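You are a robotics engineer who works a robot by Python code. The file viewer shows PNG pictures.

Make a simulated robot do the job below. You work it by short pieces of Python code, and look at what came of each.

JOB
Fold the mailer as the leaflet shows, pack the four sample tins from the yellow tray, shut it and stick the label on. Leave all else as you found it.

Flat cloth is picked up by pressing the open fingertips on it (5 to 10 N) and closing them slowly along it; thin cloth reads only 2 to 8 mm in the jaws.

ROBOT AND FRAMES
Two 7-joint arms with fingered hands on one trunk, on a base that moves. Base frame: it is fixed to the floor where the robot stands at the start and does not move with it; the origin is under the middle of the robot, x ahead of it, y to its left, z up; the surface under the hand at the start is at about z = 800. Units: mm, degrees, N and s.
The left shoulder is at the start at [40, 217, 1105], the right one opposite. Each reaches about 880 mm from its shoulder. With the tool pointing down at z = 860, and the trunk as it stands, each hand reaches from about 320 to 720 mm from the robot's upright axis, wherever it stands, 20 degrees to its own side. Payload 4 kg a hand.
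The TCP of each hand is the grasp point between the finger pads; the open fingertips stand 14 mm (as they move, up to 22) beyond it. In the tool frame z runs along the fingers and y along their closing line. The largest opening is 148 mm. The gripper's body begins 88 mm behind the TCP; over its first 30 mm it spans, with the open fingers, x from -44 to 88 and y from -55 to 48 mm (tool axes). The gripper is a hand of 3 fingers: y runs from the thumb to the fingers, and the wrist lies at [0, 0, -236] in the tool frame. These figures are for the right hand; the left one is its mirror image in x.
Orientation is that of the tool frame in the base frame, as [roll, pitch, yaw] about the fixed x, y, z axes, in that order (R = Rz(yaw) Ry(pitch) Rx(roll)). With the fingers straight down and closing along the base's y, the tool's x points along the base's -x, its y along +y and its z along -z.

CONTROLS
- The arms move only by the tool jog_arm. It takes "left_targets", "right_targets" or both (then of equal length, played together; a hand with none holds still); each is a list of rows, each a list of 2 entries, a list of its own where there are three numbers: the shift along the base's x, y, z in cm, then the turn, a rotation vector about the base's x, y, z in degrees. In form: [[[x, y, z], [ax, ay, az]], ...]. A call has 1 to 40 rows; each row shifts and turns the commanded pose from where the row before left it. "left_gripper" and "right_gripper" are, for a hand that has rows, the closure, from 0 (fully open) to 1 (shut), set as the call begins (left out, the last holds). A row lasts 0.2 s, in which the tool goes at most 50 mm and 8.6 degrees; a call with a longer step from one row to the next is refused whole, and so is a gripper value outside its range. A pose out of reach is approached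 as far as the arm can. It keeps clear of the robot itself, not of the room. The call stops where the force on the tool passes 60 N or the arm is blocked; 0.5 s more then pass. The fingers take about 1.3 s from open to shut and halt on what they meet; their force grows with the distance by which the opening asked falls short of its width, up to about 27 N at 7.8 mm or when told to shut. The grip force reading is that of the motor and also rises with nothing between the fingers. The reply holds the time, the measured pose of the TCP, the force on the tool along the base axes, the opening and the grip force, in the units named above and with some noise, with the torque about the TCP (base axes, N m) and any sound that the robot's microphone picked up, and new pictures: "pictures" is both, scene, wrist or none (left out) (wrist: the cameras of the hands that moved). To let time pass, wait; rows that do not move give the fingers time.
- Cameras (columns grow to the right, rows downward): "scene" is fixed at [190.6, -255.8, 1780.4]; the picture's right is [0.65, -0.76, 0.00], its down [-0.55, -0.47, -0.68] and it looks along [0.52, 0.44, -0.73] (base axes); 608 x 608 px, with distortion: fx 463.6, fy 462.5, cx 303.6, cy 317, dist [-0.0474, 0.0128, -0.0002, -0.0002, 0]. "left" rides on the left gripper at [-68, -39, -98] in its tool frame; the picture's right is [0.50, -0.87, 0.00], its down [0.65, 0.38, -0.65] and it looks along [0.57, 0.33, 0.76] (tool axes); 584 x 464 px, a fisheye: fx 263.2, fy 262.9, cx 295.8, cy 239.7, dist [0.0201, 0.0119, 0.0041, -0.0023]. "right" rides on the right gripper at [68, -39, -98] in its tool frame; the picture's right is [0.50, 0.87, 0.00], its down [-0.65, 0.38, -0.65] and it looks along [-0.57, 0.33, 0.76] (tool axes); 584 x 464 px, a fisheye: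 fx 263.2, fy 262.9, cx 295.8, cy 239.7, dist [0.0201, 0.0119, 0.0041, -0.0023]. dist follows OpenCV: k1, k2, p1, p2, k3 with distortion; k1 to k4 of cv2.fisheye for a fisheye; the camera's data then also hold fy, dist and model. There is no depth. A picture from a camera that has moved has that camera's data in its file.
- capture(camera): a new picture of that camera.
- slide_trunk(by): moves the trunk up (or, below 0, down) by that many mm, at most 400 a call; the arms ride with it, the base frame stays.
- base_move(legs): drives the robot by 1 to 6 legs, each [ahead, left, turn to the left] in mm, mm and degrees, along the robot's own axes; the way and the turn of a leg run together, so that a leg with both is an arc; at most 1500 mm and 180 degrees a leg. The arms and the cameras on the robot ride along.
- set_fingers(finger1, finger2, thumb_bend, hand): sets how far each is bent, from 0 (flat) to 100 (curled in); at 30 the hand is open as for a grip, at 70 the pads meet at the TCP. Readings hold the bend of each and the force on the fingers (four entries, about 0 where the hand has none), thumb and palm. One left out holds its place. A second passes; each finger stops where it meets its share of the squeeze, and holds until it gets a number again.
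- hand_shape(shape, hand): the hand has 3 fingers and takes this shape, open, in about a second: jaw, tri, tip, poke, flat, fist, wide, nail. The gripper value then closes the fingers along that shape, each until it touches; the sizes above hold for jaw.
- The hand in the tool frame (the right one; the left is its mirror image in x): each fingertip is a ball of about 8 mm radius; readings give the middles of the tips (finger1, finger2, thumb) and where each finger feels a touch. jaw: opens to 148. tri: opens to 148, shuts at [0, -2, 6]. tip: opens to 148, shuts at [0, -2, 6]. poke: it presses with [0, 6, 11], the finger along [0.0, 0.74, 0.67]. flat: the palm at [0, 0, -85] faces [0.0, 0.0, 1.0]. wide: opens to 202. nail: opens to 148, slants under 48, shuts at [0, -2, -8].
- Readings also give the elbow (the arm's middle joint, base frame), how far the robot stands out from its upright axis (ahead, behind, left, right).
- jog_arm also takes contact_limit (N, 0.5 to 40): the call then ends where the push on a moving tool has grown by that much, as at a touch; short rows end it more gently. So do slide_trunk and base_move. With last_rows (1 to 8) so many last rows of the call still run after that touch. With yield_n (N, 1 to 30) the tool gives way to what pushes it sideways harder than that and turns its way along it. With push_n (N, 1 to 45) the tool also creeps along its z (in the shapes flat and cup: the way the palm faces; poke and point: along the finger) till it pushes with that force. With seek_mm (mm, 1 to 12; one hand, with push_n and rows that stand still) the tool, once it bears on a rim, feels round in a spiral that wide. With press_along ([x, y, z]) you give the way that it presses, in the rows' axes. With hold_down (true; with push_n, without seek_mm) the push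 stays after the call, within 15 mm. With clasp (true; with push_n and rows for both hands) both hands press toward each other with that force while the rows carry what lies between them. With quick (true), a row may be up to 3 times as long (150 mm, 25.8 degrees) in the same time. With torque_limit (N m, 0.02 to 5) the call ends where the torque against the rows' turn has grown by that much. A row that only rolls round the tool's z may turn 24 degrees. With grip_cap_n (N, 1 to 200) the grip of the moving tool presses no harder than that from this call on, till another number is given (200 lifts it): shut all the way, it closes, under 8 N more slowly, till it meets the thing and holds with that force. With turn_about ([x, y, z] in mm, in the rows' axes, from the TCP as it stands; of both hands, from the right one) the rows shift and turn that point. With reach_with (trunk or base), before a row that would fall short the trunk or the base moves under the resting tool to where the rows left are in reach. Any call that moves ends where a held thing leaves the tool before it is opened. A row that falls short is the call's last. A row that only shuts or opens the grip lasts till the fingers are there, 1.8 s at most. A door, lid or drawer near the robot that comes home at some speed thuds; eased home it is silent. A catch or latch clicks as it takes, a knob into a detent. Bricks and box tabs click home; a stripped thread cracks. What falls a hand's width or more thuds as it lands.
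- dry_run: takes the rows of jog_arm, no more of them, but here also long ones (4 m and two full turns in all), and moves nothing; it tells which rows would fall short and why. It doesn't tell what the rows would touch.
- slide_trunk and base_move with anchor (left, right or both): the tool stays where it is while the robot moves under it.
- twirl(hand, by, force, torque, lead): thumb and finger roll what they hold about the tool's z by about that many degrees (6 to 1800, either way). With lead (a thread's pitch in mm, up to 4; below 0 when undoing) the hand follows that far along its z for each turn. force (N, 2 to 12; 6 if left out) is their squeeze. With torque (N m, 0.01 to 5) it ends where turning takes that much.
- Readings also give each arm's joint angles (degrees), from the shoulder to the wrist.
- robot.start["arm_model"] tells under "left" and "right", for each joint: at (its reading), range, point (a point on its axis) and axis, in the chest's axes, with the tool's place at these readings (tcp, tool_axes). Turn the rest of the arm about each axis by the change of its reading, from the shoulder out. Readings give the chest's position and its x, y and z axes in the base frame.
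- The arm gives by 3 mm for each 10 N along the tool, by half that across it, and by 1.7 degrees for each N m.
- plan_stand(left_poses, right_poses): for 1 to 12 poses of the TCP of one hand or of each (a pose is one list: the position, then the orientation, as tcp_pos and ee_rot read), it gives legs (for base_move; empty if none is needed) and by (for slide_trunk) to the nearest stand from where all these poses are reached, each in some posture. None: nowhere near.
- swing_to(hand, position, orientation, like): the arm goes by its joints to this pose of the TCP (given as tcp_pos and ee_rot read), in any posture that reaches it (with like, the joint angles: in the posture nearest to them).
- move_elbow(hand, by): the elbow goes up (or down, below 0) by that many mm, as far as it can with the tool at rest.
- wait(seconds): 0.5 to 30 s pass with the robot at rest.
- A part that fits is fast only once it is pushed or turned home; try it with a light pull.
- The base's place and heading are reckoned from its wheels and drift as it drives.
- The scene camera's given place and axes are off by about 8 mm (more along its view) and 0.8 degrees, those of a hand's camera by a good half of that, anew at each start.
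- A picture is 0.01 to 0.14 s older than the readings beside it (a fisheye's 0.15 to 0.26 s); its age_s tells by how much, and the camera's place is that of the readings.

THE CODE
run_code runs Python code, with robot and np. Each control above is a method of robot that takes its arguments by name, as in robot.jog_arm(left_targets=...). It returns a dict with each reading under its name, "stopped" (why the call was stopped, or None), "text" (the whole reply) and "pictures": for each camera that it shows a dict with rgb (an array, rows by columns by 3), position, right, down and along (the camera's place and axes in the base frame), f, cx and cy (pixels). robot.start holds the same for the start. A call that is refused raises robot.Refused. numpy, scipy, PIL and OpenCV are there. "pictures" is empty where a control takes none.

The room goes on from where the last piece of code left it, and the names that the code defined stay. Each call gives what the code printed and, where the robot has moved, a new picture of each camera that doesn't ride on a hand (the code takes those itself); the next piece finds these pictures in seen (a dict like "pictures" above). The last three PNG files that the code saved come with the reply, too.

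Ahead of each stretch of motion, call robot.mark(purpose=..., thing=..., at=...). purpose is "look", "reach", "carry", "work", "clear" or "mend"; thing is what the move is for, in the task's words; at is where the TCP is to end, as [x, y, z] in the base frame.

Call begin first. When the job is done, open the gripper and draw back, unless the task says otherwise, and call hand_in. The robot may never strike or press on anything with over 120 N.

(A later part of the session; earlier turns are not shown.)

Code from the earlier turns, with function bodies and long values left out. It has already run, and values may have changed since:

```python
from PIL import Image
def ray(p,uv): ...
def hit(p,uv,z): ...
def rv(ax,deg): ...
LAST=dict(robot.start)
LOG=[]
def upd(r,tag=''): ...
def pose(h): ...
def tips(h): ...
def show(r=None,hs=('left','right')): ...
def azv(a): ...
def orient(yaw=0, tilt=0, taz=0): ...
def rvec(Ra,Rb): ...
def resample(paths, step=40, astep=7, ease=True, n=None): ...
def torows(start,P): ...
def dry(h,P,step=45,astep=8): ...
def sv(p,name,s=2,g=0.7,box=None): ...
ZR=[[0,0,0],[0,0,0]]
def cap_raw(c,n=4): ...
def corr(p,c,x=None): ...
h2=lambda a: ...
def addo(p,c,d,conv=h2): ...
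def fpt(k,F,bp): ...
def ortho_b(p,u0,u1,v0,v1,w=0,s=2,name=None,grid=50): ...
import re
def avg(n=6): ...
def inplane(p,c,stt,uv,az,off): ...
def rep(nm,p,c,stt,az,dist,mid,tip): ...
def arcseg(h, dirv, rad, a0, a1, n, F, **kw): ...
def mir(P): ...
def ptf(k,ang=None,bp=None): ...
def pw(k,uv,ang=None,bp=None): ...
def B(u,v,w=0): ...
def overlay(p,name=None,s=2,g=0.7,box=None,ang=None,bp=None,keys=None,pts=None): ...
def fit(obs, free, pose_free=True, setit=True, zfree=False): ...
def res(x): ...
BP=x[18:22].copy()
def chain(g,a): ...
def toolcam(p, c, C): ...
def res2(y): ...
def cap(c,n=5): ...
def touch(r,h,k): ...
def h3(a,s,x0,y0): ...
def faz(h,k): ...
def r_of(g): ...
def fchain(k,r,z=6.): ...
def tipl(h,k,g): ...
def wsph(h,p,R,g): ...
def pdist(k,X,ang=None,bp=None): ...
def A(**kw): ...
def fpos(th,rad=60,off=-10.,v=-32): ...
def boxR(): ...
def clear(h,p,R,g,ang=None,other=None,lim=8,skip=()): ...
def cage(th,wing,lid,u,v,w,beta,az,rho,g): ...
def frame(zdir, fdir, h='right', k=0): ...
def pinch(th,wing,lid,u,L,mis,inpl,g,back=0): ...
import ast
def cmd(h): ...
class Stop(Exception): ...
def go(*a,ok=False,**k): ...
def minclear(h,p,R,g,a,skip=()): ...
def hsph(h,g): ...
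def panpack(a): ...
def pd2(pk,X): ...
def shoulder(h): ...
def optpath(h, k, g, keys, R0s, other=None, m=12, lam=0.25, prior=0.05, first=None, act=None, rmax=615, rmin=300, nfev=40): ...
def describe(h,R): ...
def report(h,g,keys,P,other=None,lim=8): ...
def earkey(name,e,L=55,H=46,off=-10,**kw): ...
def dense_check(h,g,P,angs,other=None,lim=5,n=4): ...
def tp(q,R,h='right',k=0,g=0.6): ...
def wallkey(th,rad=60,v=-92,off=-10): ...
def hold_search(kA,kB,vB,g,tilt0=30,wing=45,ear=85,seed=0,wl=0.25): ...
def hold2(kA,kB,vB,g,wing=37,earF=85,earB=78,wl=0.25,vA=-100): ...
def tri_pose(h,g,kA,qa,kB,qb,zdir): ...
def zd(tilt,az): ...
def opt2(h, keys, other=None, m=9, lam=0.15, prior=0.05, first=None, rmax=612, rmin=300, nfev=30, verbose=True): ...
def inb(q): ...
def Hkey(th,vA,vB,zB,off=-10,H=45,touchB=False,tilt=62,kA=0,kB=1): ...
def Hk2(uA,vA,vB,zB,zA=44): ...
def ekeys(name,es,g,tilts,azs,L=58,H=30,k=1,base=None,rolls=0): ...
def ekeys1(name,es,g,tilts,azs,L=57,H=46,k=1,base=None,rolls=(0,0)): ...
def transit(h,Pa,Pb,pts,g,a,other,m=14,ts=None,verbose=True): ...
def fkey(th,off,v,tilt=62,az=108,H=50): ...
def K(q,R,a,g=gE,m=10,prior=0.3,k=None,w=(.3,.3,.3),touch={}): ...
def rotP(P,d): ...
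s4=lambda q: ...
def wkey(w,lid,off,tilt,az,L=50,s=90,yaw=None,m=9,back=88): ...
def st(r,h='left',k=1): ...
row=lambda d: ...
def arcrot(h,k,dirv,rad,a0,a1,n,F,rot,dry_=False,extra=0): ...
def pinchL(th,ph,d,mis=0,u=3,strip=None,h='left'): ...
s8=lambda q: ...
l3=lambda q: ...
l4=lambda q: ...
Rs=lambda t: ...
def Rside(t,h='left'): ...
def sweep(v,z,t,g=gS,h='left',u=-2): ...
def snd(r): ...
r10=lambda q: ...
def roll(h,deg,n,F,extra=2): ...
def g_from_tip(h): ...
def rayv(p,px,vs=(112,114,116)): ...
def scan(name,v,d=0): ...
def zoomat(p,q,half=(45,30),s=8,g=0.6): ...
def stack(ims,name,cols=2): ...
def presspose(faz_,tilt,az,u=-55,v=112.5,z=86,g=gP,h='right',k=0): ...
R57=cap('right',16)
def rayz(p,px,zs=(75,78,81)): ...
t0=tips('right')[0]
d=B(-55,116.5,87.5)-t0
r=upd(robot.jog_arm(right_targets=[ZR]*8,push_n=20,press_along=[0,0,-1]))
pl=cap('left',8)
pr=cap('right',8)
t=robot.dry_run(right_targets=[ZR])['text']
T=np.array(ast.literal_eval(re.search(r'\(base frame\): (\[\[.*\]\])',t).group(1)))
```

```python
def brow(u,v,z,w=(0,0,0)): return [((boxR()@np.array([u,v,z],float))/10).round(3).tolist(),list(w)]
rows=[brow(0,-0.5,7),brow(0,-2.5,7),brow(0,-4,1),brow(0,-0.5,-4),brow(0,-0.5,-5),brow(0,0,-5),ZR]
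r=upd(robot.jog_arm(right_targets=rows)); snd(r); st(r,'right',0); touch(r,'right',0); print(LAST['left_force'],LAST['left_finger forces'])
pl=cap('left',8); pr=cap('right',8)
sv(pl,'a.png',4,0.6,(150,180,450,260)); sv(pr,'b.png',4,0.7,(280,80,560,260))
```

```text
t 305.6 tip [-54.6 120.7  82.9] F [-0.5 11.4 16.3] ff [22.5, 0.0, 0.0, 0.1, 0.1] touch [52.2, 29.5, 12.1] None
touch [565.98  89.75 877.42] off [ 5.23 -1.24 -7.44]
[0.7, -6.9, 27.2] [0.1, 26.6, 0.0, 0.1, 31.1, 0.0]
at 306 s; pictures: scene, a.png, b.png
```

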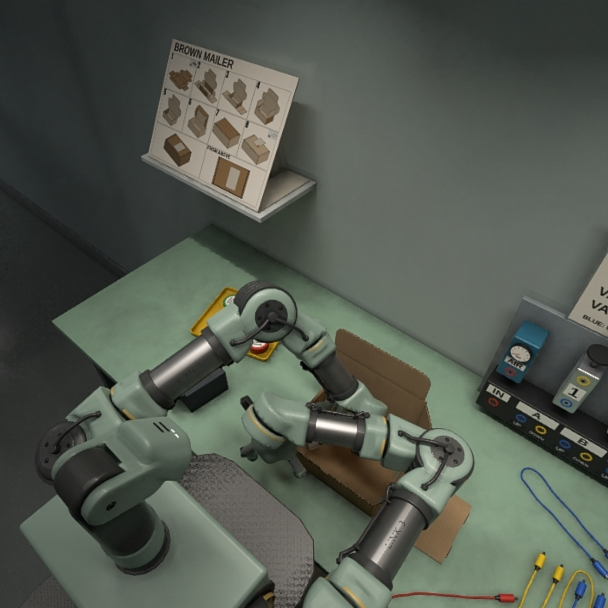

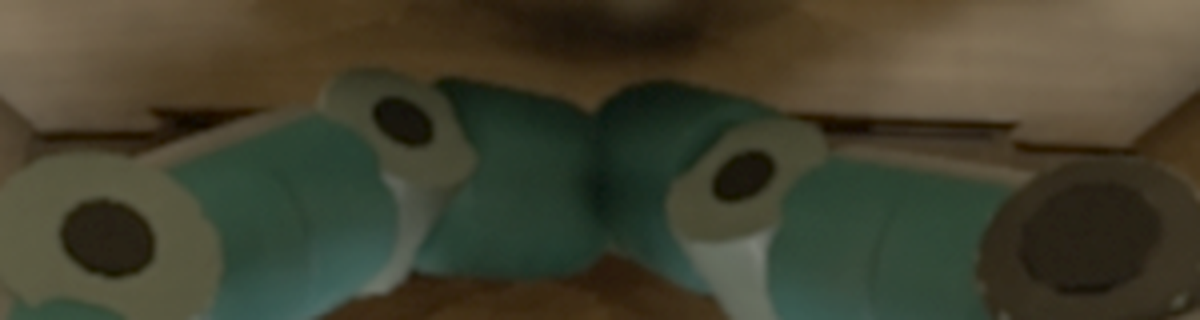

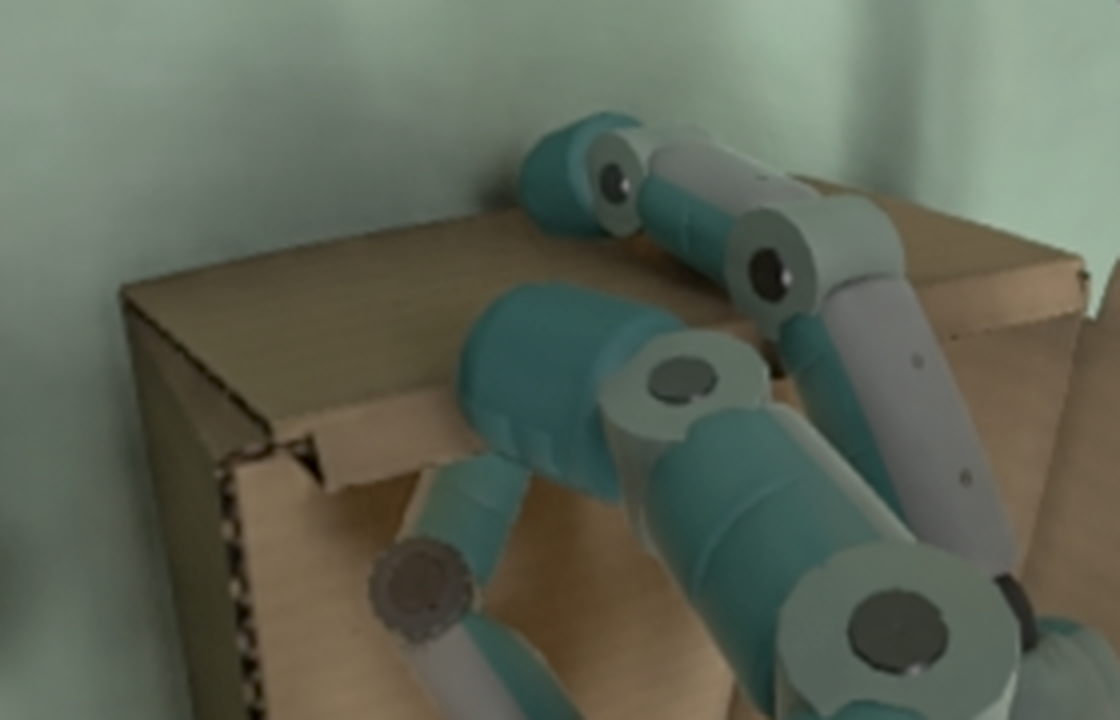

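```python
pr=cap('right',10); p,R=pose('right')
im=overlay(pr,None,6,0.7,(320,120,500,260),keys=['stripL'],pts=[tips('right')[0],tips('left')[1],tips('left')[2]]); Image.fromarray(im).save('a.png')
print(inb(pr['position']))
for px in [(308,432),(327,488),(470,445),(450,385),(125,288),(1078,257),(1082,312)]: print(px,rayz(pr,h3(px,4,280,80),(74,77,80)))
pl=cap('left',10); sv(pl,'b.png',2,0.7)
```

```text
[-112.66  166.02  178.35]
(308, 432) [[-74.1, 119.9, 74.0], [-75.2, 121.2, 77.0], [-76.3, 122.5, 80.0]]
(327, 488) [[-72.6, 112.4, 74.0], [-73.7, 113.9, 77.0], [-74.9, 115.5, 80.0]]
(470, 445) [[-53.3, 113.1, 74.0], [-55.0, 114.6, 77.0], [-56.7, 116.1, 80.0]]
(450, 385) [[-55.6, 121.4, 74.0], [-57.2, 122.6, 77.0], [-58.9, 123.9, 80.0]]
(125, 288) [[-91.7, 140.7, 74.0], [-92.3, 141.4, 77.0], [-92.9, 142.1, 80.0]]
(1078, 257) [[81.3, 121.0, 74.0], [75.7, 122.3, 77.0], [70.2, 123.6, 80.0]]
(1082, 312) [[86.0, 110.3, 74.0], [80.3, 111.9, 77.0], [74.6, 113.5, 80.0]]
at 306 s; pictures: a.png, b.png
```

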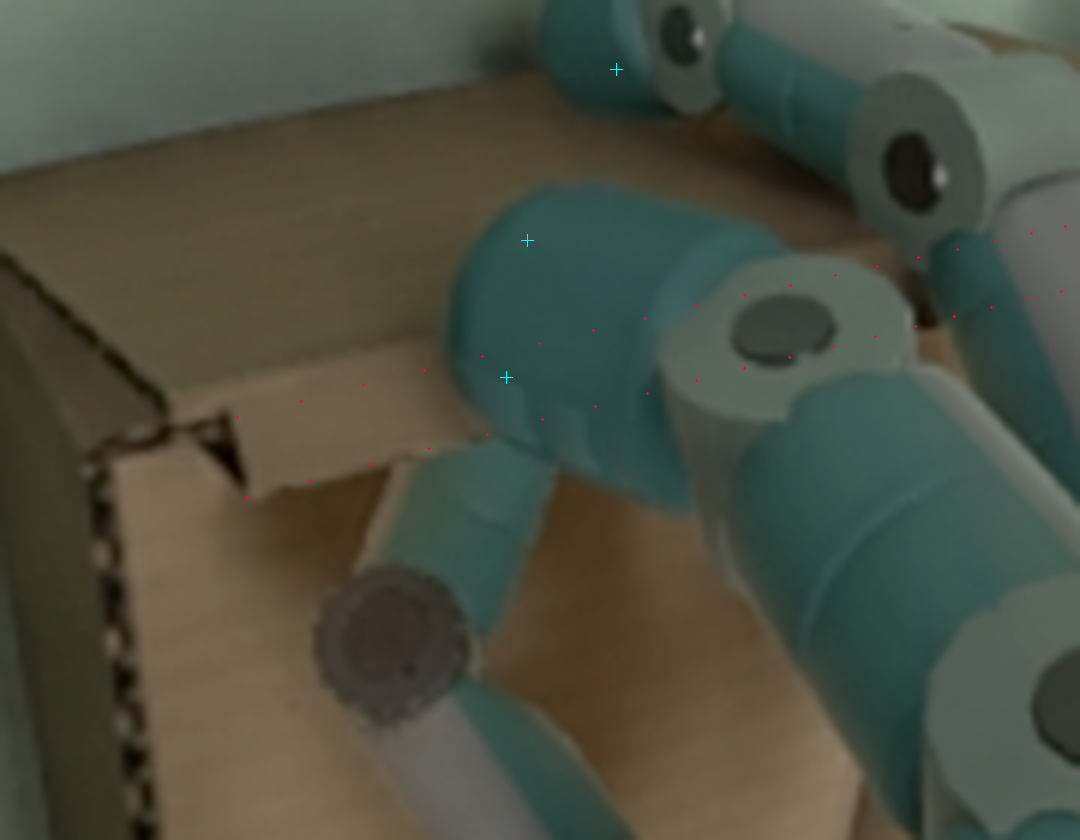

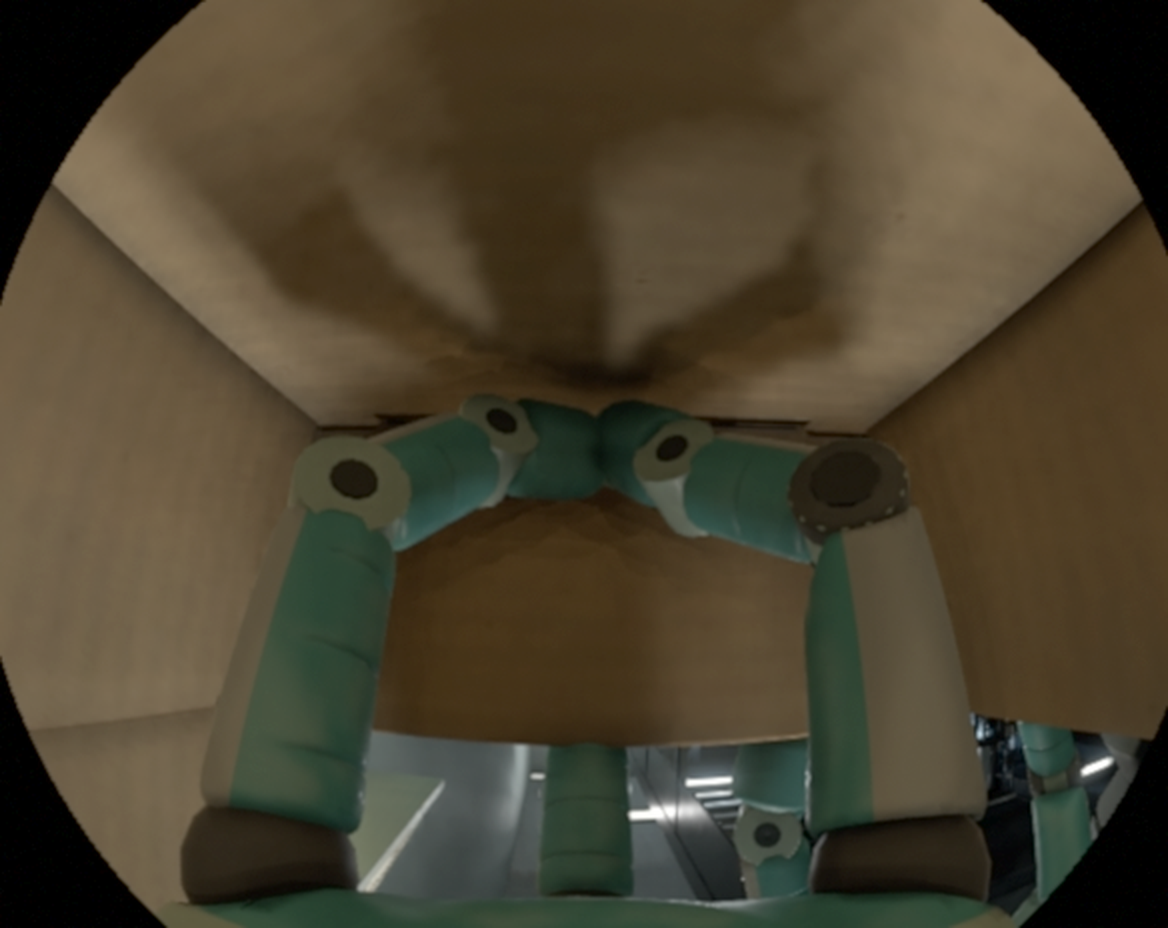

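```python
robot.mark(purpose='mend',thing='fingertip onto the inner edge of the left wall top',at=[507,62,888])
r=upd(robot.jog_arm(right_targets=[brow(0,1.5,9),brow(0,0,8),brow(0,-2,2),ZR])); snd(r); st(r,'right',0)
pr=cap('right',10)
im=overlay(pr,None,6,0.7,(320,120,500,260),keys=['stripL'],pts=[tips('right')[0],tips('left')[1],tips('left')[2]]); Image.fromarray(im).save('a.png')
pl=cap('left',10); im=overlay(pl,None,6,0.7,(330,330,460,450),keys=['stripL'],pts=[tips('right')[0]]); Image.fromarray(im).save('b.png')
```

```text
t 307.0 tip [-56.9 104.2  87.7] F [ 0.4 -0.   0.7] ff [0.0, 0.0, 0.0, 0.0, 0.0] touch None None
at 307 s; pictures: scene, a.png, b.png
```

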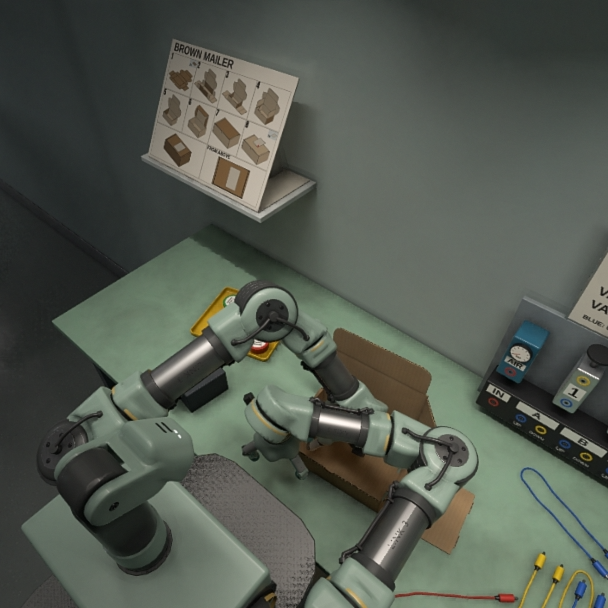

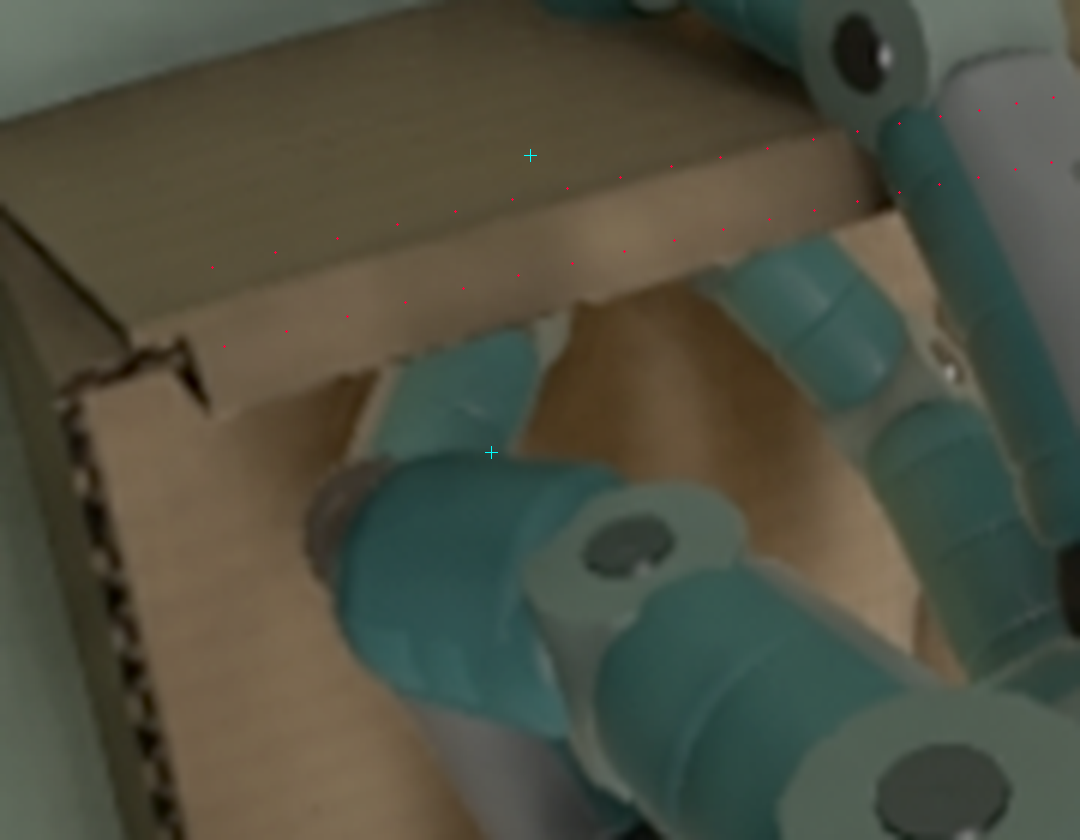

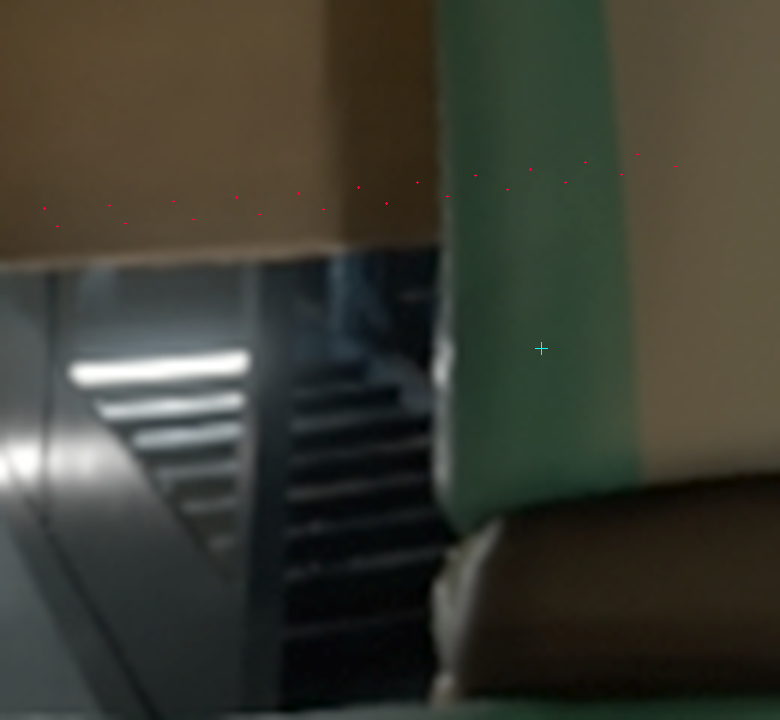

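```python
show(); 
for t,r in LOG[-5:]: print(r['clock'],r['right_fingertips'],r['right_tcp_pos'],r['right_ee_rot'],r['right_joint angles'],r['left_tcp_pos'],r['left_force'])
pr=cap('right',10); overlay(pr,'a.png',2,0.7,pts=list(tips('right')))
pl=cap('left',10); overlay(pl,'b.png',2,0.7,keys=['inL','front','back','base'])
ps=cap('scene'); overlay(ps,'c.png',4,0.8,(260,310,500,560))
print(robot.capture(camera='right')['pictures']['right'].get('age_s'))
```

```text
left p [614.4, 77.7, 817.9] rot [161.7, -28.1, 127.3] F [-0.8, -7.6, 26.4] T [-0.39, 0.04, 0.24] w 23.3 gf 22.2 ff [0.1, 27.9, 0.0, 0.0, 36.1, 0.0]
   tips [[617.4, 74.0, 817.7], [612.0, 96.8, 826.0], [607.1, 74.6, 815.5]] q [112.9, -10.4, -139.4, 94.2, -88.8, 85.8, -90.2] bend [74.0, 64.0, 66.0]
right p [509.6, 60.2, 885.2] rot [176.7, -11.7, 50.3] F [0.4, 0.0, 0.7] T [0.01, -0.03, 0.0] w 92.3 gf 0.0 ff [0.0, 0.0, 0.0, 0.0, 0.0, 0.1]
   tips [[559.2, 74.4, 889.7], [502.1, 6.6, 871.5], [468.9, 96.9, 876.1]] q [86.2, 4.6, -83.6, 126.7, -142.0, 119.1, -60.0] bend [46.0, 44.0, 45.0]
300.5 [[47.8, 28.7, 6.1], [-47.9, 28.2, 5.7], [0.3, -55.2, 6.2]] [507.4, 64.0, 895.8] [176.6, -11.6, 50.4] [86.6, 3.7, -81.9, 125.9, -142.0, 121.3, -61.2] [615.3, 80.5, 817.4] [-2.7, -3.5, 29.9]
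301.4 [[47.8, 28.7, 6.1], [-47.9, 28.2, 5.7], [0.3, -55.2, 6.2]] [509.8, 68.8, 885.2] [176.6, -11.5, 50.3] [85.5, 3.3, -83.3, 125.4, -143.2, 120.1, -60.7] [615.3, 80.5, 817.4] [-2.5, -3.3, 29.4]
303.6 [[51.6, 27.4, 4.8], [-47.9, 28.2, 5.7], [0.3, -55.2, 6.2]] [509.2, 72.1, 875.7] [175.5, -14.0, 51.2] [84.8, 3.3, -85.4, 126.8, -146.5, 118.7, -59.1] [615.3, 80.6, 817.3] [-1.0, -5.5, 27.5]
305.6 [[51.8, 25.2, 4.0], [-47.9, 28.2, 5.7], [0.3, -55.2, 6.2]] [509.4, 66.7, 874.5] [175.8, -13.9, 51.9] [84.9, 4.4, -85.4, 127.5, -145.7, 117.6, -59.8] [615.2, 80.5, 817.3] [0.7, -6.9, 27.2]
307.0 [[42.6, 28.8, 5.9], [-47.9, 28.2, 5.7], [0.3, -55.2, 6.2]] [509.6, 60.2, 885.2] [176.7, -11.7, 50.3] [86.2, 4.6, -83.6, 126.7, -142.0, 119.1, -60.0] [614.4, 77.7, 817.9] [-0.8, -7.6, 26.4]
0.182
at 307 s; pictures: a.png, b.png, c.png
```

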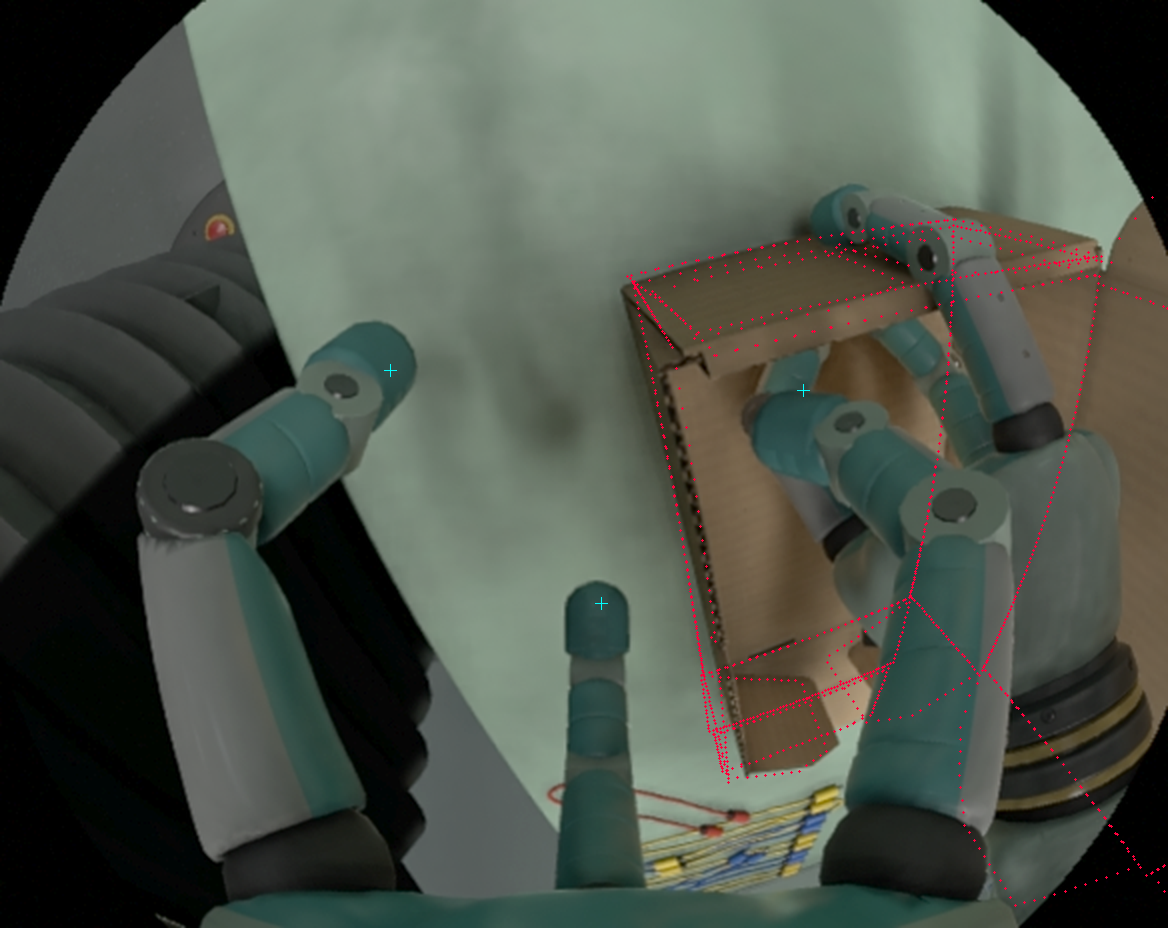

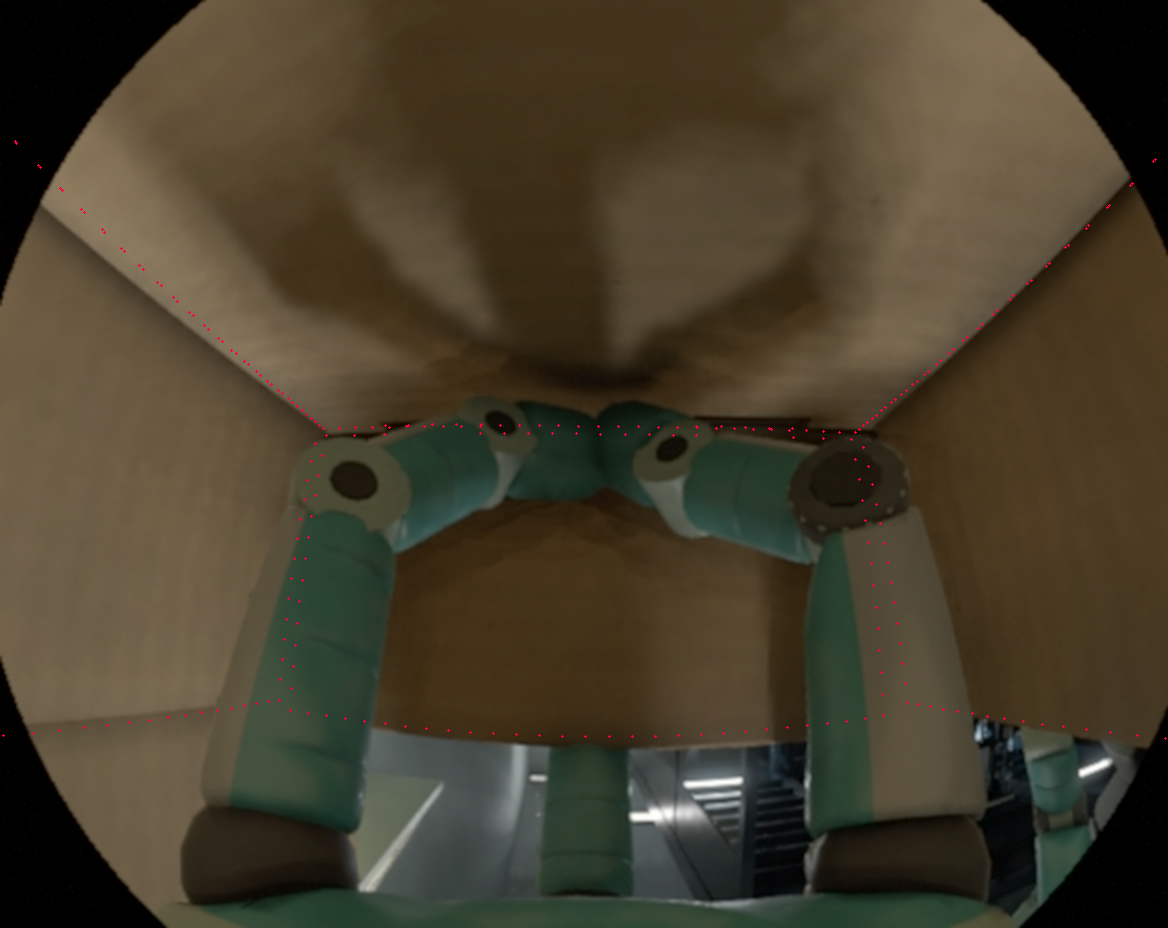

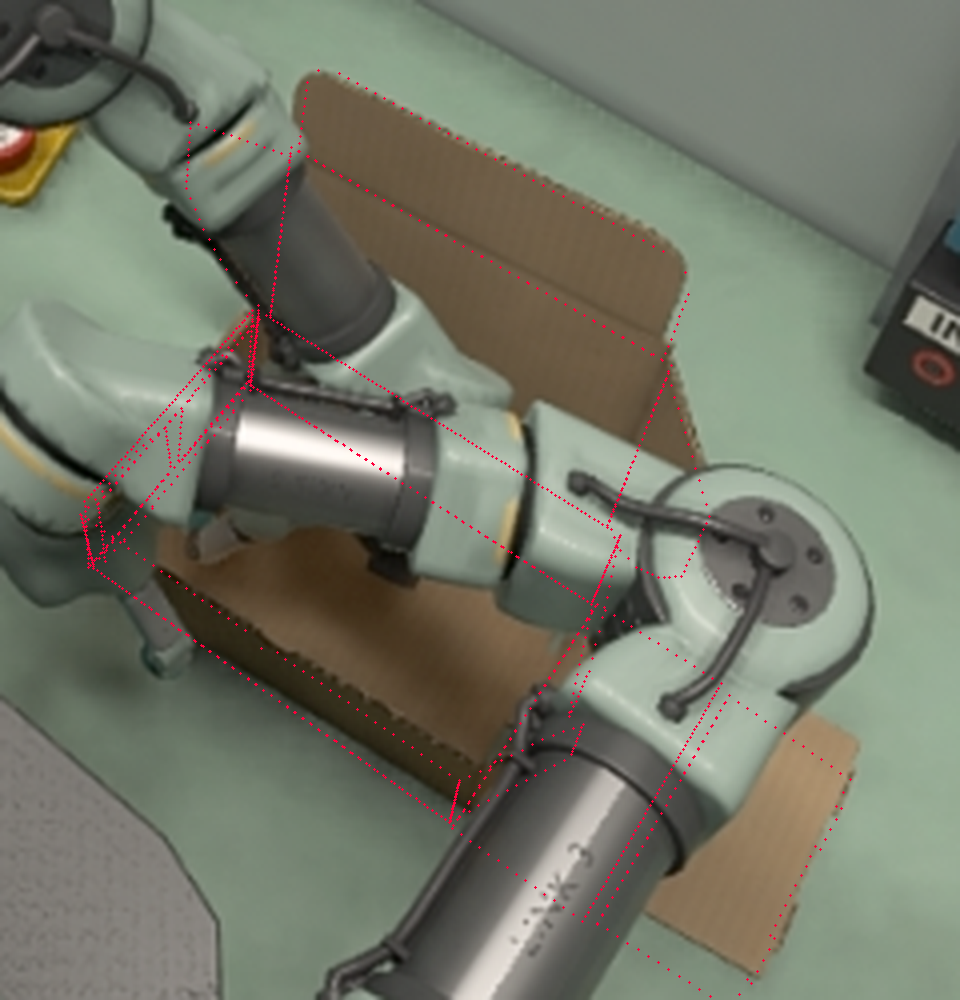

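```python
sv(pl,'a.png',5,0.6,(140,195,450,235)); sv(pr,'b.png',5,0.7,(300,110,420,230)); sv(ps,'c.png',4,0.8,(260,310,500,560))
obs=[(ps,'inR',(70.2,-275),h3((857,743),4,260,310)),(ps,'inR',(-70.2,-275),h3((757,977),4,260,310)),(ps,'base',(-77,-120),h3((468,810),4,260,310)),
     (pl,'base',(75.5,113.5),h2((324,426))),(pl,'base',(-75.5,113.5),h2((874,432)))]
BPold=BP.copy()
fit(obs,[],setit=False)
for px in [(708,375),(700,352),(790,352),(900,316),(1100,268),(1096,242)]: print(px,rayz(pr,h2(px),(77,79)))
```

```text
BP [625.88 -25.76   5.72 802.  ] {} res [0.2 0.8 0.6 0.2 6.3]
(708, 375) [[-76.3, 109.0, 77.0], [-76.9, 110.0, 79.0]]
(700, 352) [[-77.4, 115.2, 77.0], [-78.0, 116.0, 79.0]]
(790, 352) [[-54.4, 109.6, 77.0], [-55.4, 110.5, 79.0]]
(900, 316) [[-20.0, 112.5, 77.0], [-21.6, 113.4, 79.0]]
(1100, 268) [[76.7, 115.8, 77.0], [73.3, 116.6, 79.0]]
(1096, 242) [[72.1, 125.2, 77.0], [68.8, 125.8, 79.0]]
at 307 s; pictures: a.png, b.png, c.png
```

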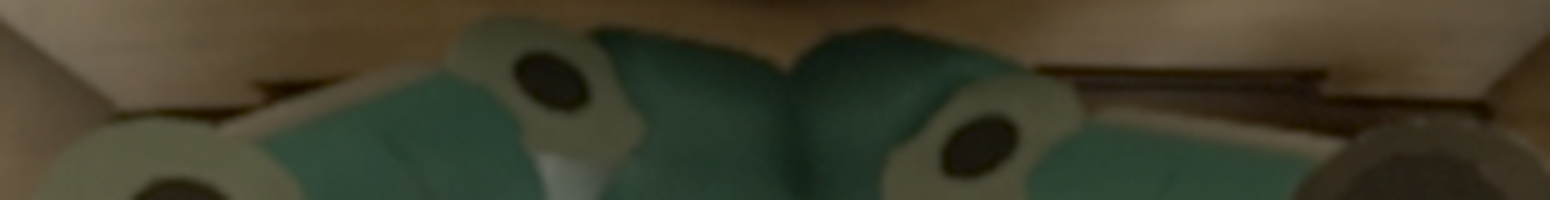

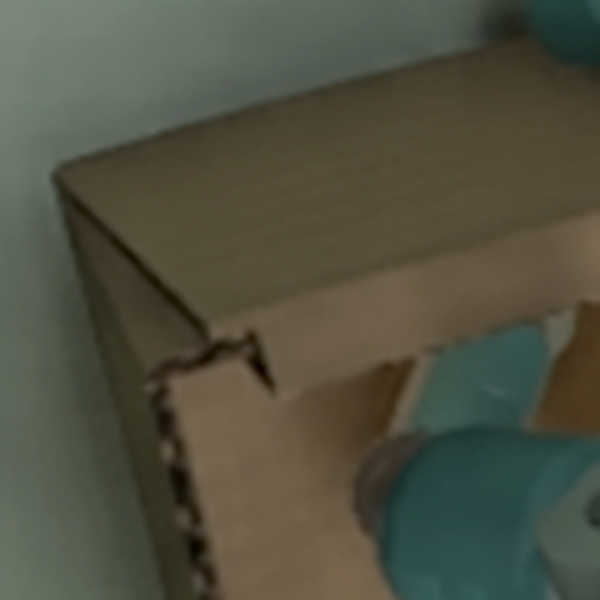

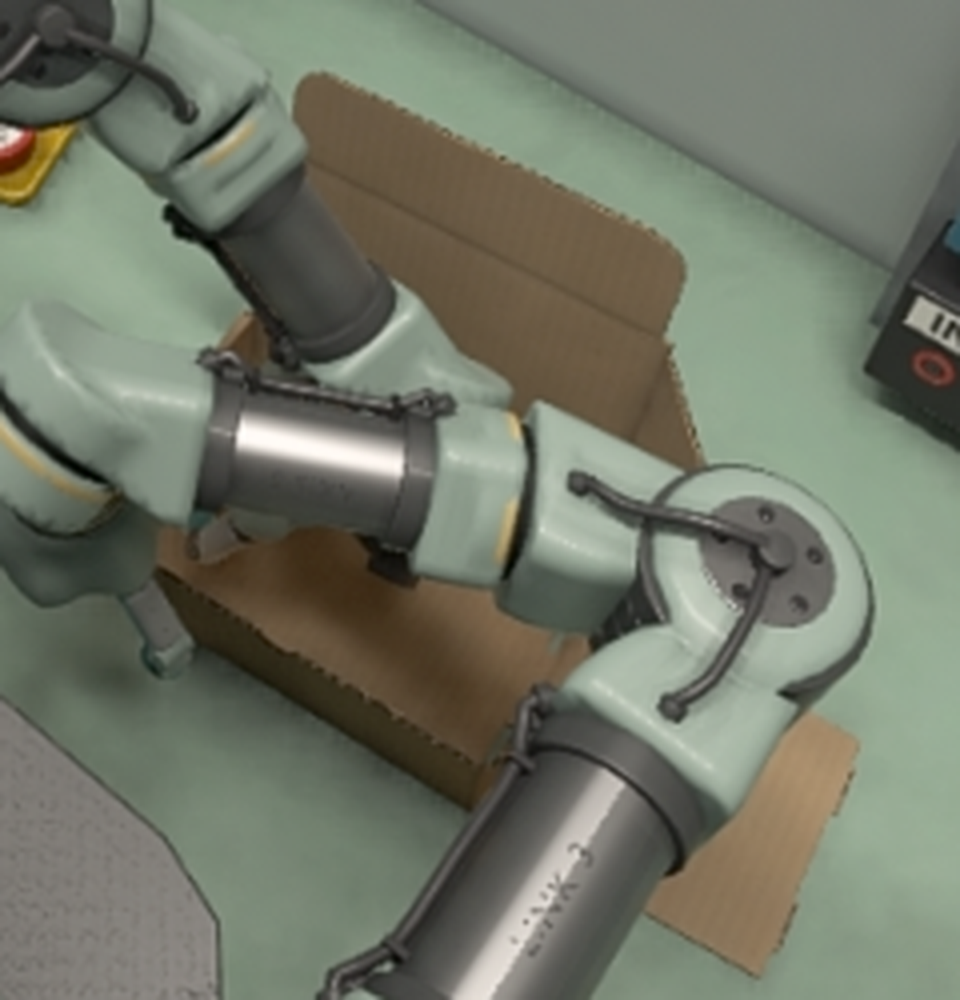

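```python
BP[:3]=[625.9,-26.8,5.7]
p,R=pose('right'); print(inb(p+R@np.array([47.8,28.7,6.1])), rayz(pr,h2((790,352)),(78,)))
robot.mark(purpose='work',thing='left inner wall: press its top down till the tabs click',at=[509,60,870])
r=upd(robot.jog_arm(right_targets=[brow(0,0,-1),brow(0,0,-2),brow(0,0,-2),brow(0,0,-2),ZR,ZR])); snd(r); st(r,'right',0); touch(r,'right',0); print(LAST['right_fingertips'][0],LAST['left_force'],LAST['left_finger forces'])
pr=cap('right',10)
im=overlay(pr,None,6,0.7,(320,120,500,260),keys=['stripL'],pts=[tips('right')[0]]); Image.fromarray(im).save('a.png')
pl=cap('left',10); overlay(pl,'b.png',2,0.7,keys=['inL','front','back','base'])
```

```text
[-52.75 110.97  88.55] [[-54.0, 113.1, 78.0]]
t 308.6 tip [-54.  109.9  87.8] F [-1.5 -1.5  6.1] ff [6.9, 0.1, 0.1, 0.1, 0.0] touch [49.3, 29.1, 14.5] None
touch [564.33  79.13 880.49] off [ 3.07  1.97 -9.32]
[47.9, 28.6, 4.6] [-1.0, -8.2, 26.2] [0.0, 28.3, 0.0, 0.1, 36.1, 0.0]
at 309 s; pictures: scene, a.png, b.png
```

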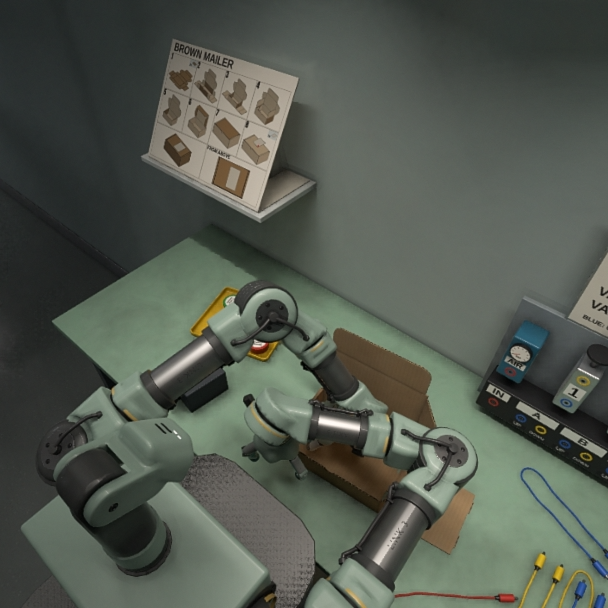

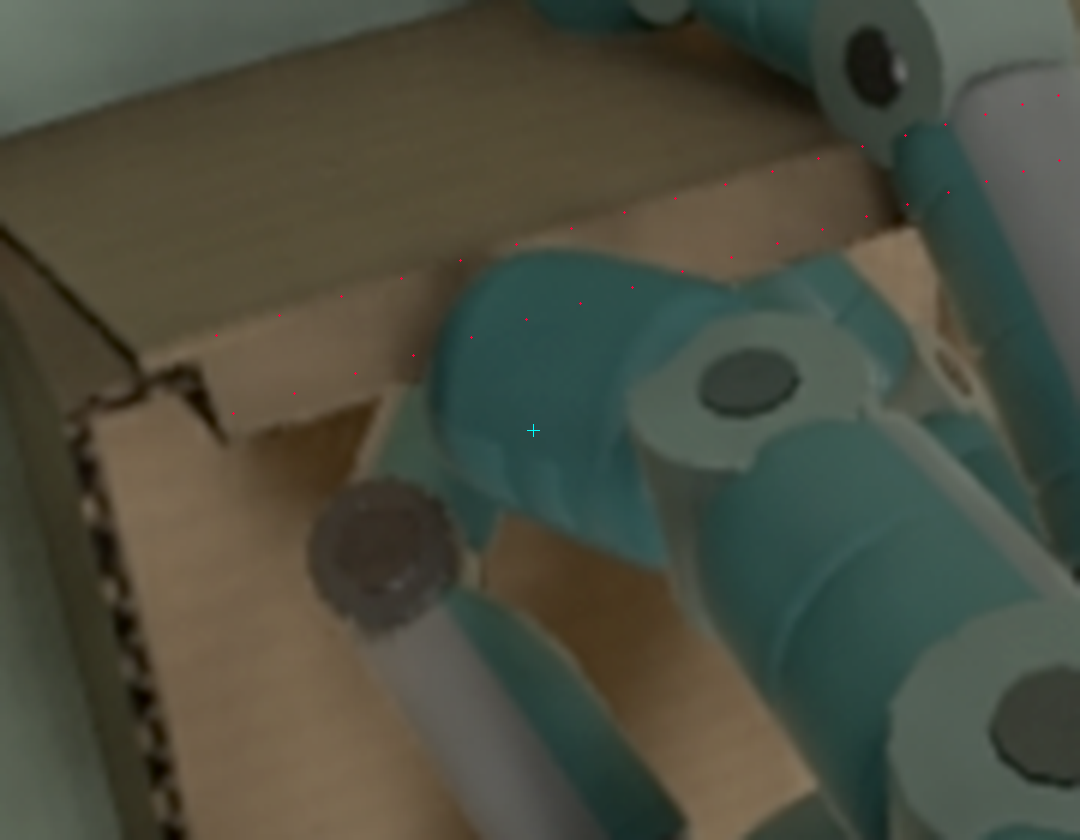

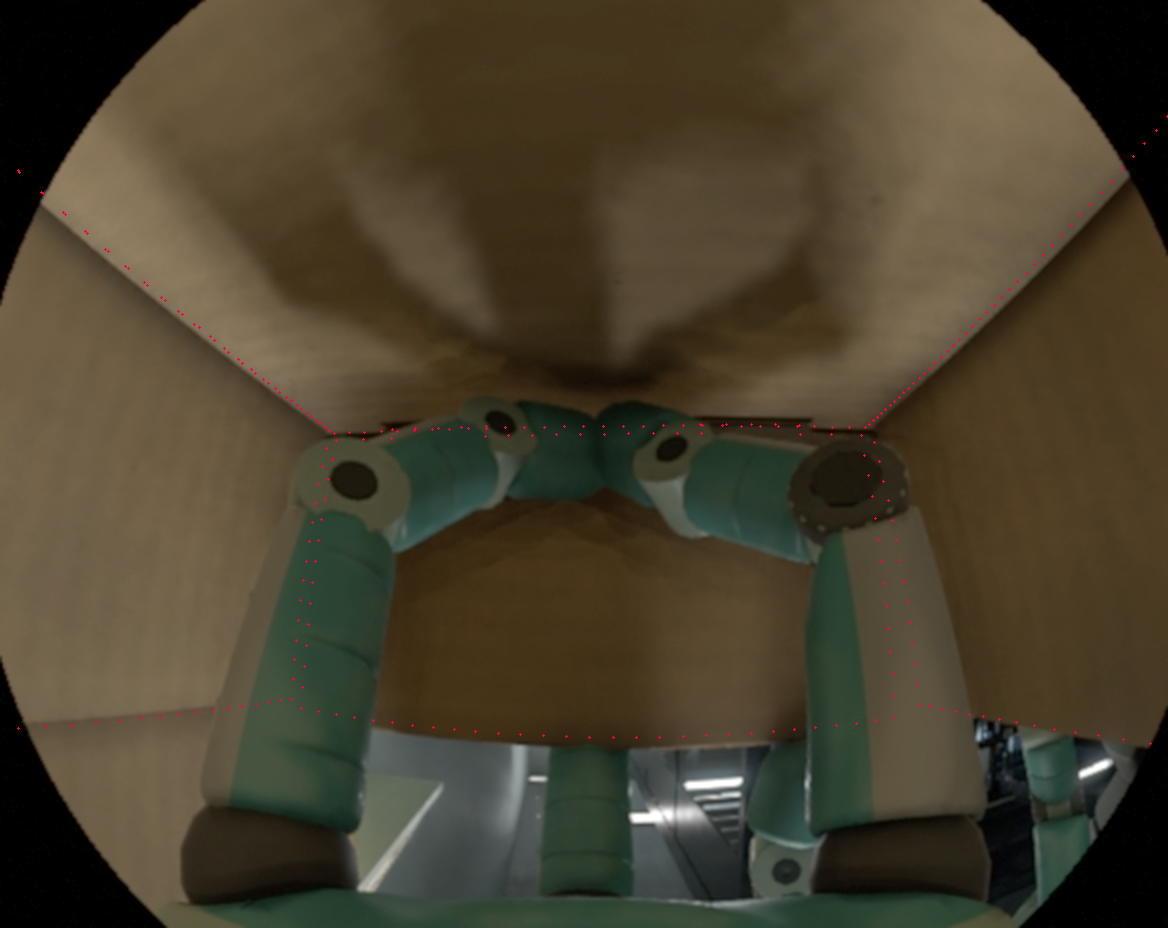

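```python
r=upd(robot.jog_arm(right_targets=[brow(0,-0.2,-3)]*4+[ZR,ZR])); snd(r); st(r,'right',0); touch(r,'right',0); print(LAST['right_fingertips'][0],LAST['left_force'],LAST['left_finger forces'])
pr=cap('right',10)
im=overlay(pr,None,6,0.7,(320,120,500,260),keys=['stripL'],pts=[tips('right')[0]]); Image.fromarray(im).save('a.png')
pl=cap('left',10); sv(pl,'b.png',4,0.6,(150,180,450,260))
print([k for k in r if k not in robot.start])
```

```text
t 310.0 tip [-55.  111.9  87.7] F [-7.2 -3.9 26.4] ff [26.4, 0.0, 0.0, 0.0, 0.0] touch [50.0, 30.1, 13.6] None
touch [564.39  79.62 882.01] off [ 4.31  0.54 -7.74]
[48.9, 27.8, 5.1] [1.2, -7.9, 24.7] [0.0, 29.1, 0.0, 0.0, 36.2, 0.1]
['left_mean force', 'left_touch', 'right_mean force', 'right_touch', "right joints allow a turn about the tool's z of"]
at 310 s; pictures: scene, a.png, b.png
```

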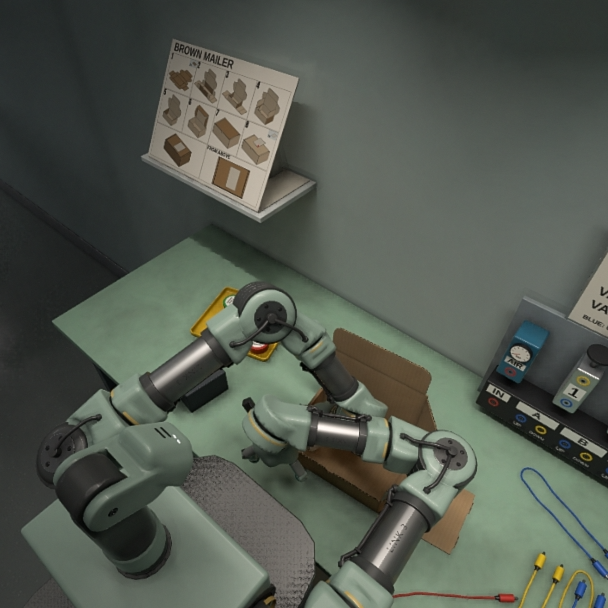

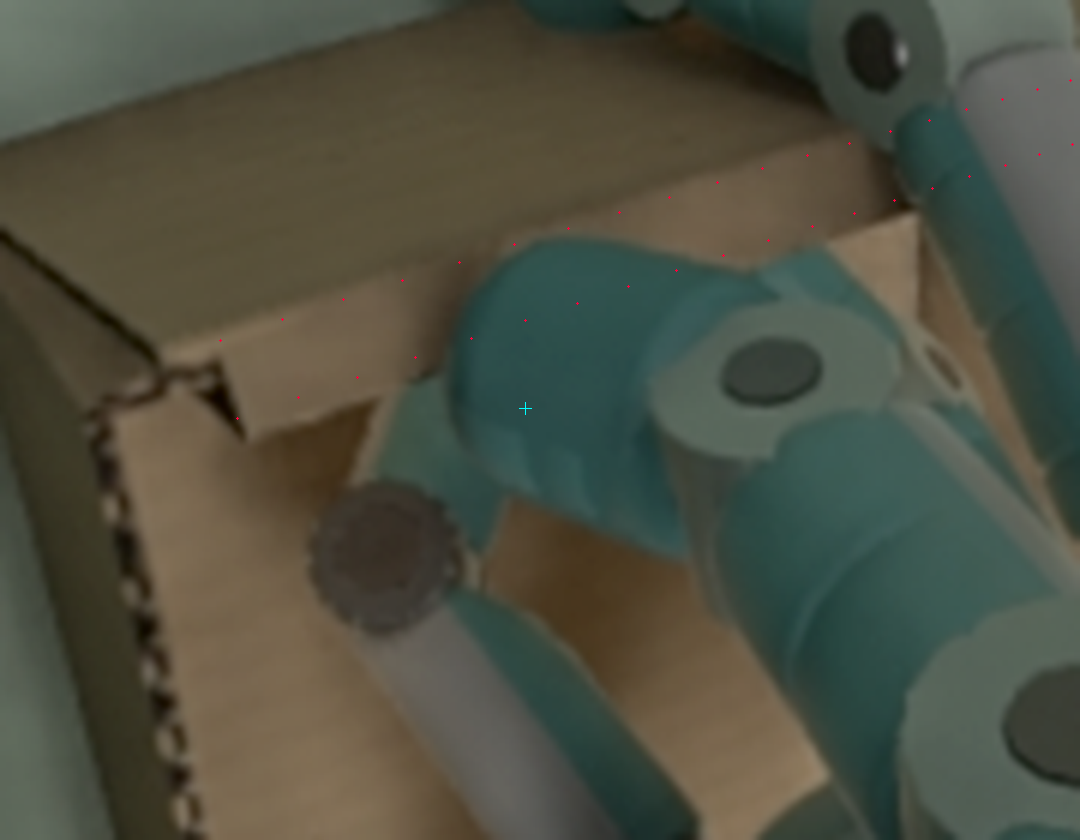

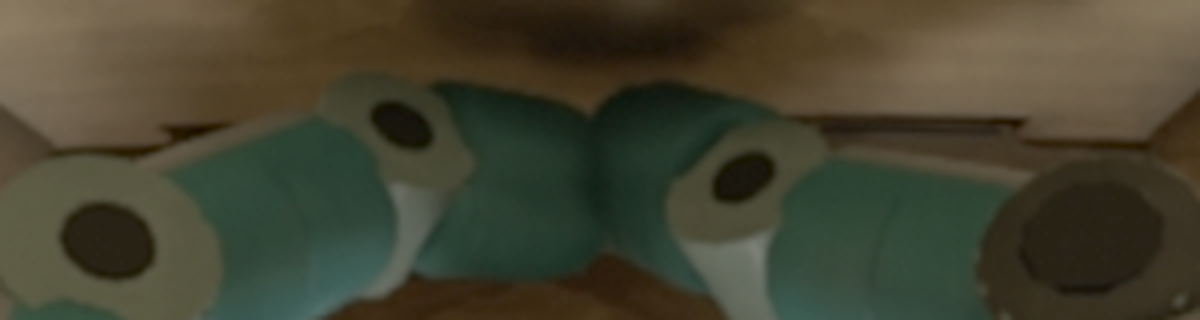

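```python
Pl=cmd('left'); print(Pl[0],pose('left')[0])
d=boxR().T@(pose('left')[0]-Pl[0])+[0,0,-2]; print(d)
r=upd(robot.jog_arm(left_targets=[brow(*(d/2))]*2+[ZR]*3,left_gripper=1.0,grip_cap_n=7)); snd(r); show(r); st(r,'right',0); touch(r,'right',0)
pr=cap('right',10)
im=overlay(pr,None,6,0.7,(320,120,500,260),keys=['stripL'],pts=[tips('right')[0]]); Image.fromarray(im).save('a.png')
pl=cap('left',10); sv(pl,'b.png',4,0.6,(150,180,450,260))
```

```text
[613.91  85.56 806.86] [614.4  77.9 817.6]
[-0.27 -7.67  8.74]
  SOUND> heard: click, click
stopped: None | clock 311.6
left p [614.4, 78.2, 817.5] rot [161.8, -28.6, 127.2] F [-0.5, 5.1, 4.8] T [-0.28, -0.05, 0.07] w 22.3 gf 7.2 ff [0.8, 10.1, 0.1, 0.0, 3.9, 0.0]
   tips [[621.5, 75.6, 814.0], [611.5, 99.5, 825.3], [606.3, 74.5, 812.8]] q [111.9, -9.3, -137.2, 93.7, -91.9, 89.5, -91.3] bend [71.0, 63.0, 66.0]
right p [509.2, 60.2, 878.0] rot [175.3, -14.5, 50.3] F [-6.2, -5.6, 26.9] T [0.51, -1.48, -0.2] w 95.5 gf 0.1 ff [26.4, 0.0, 0.0, 0.0, 0.0, 0.0]
   tips [[562.3, 77.6, 886.4], [502.1, 6.9, 862.7], [469.2, 97.3, 867.7]] q [85.8, 4.8, -84.8, 129.2, -146.1, 119.4, -57.8] bend [44.0, 44.0, 44.0]
   > left_mean force: [0.58, 3.63, 4.91]
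   > left_touch: [[-2.2, 4.9, 8.8], [39.0, 21.5, -41.6], [4.4, -9.7, 10.7]]
   > right_mean force: [-5.84, -5.27, 25.63]
   > right_touch: [[49.6, 30.2, 15.0], -, -]
   > left joints allow a turn about the tool's z of: [80.0, -260.0]
   > heard: click, click
t 311.6 tip [-52.9 110.1  84.4] F [-6.7 -5.  26.9] ff [26.4, 0.0, 0.0, 0.0, 0.0] touch [49.6, 30.2, 15.0] None
touch [565.97  79.54 878.34] off [ 3.63  1.99 -8.1 ]
at 312 s; pictures: scene, a.png, b.png
```

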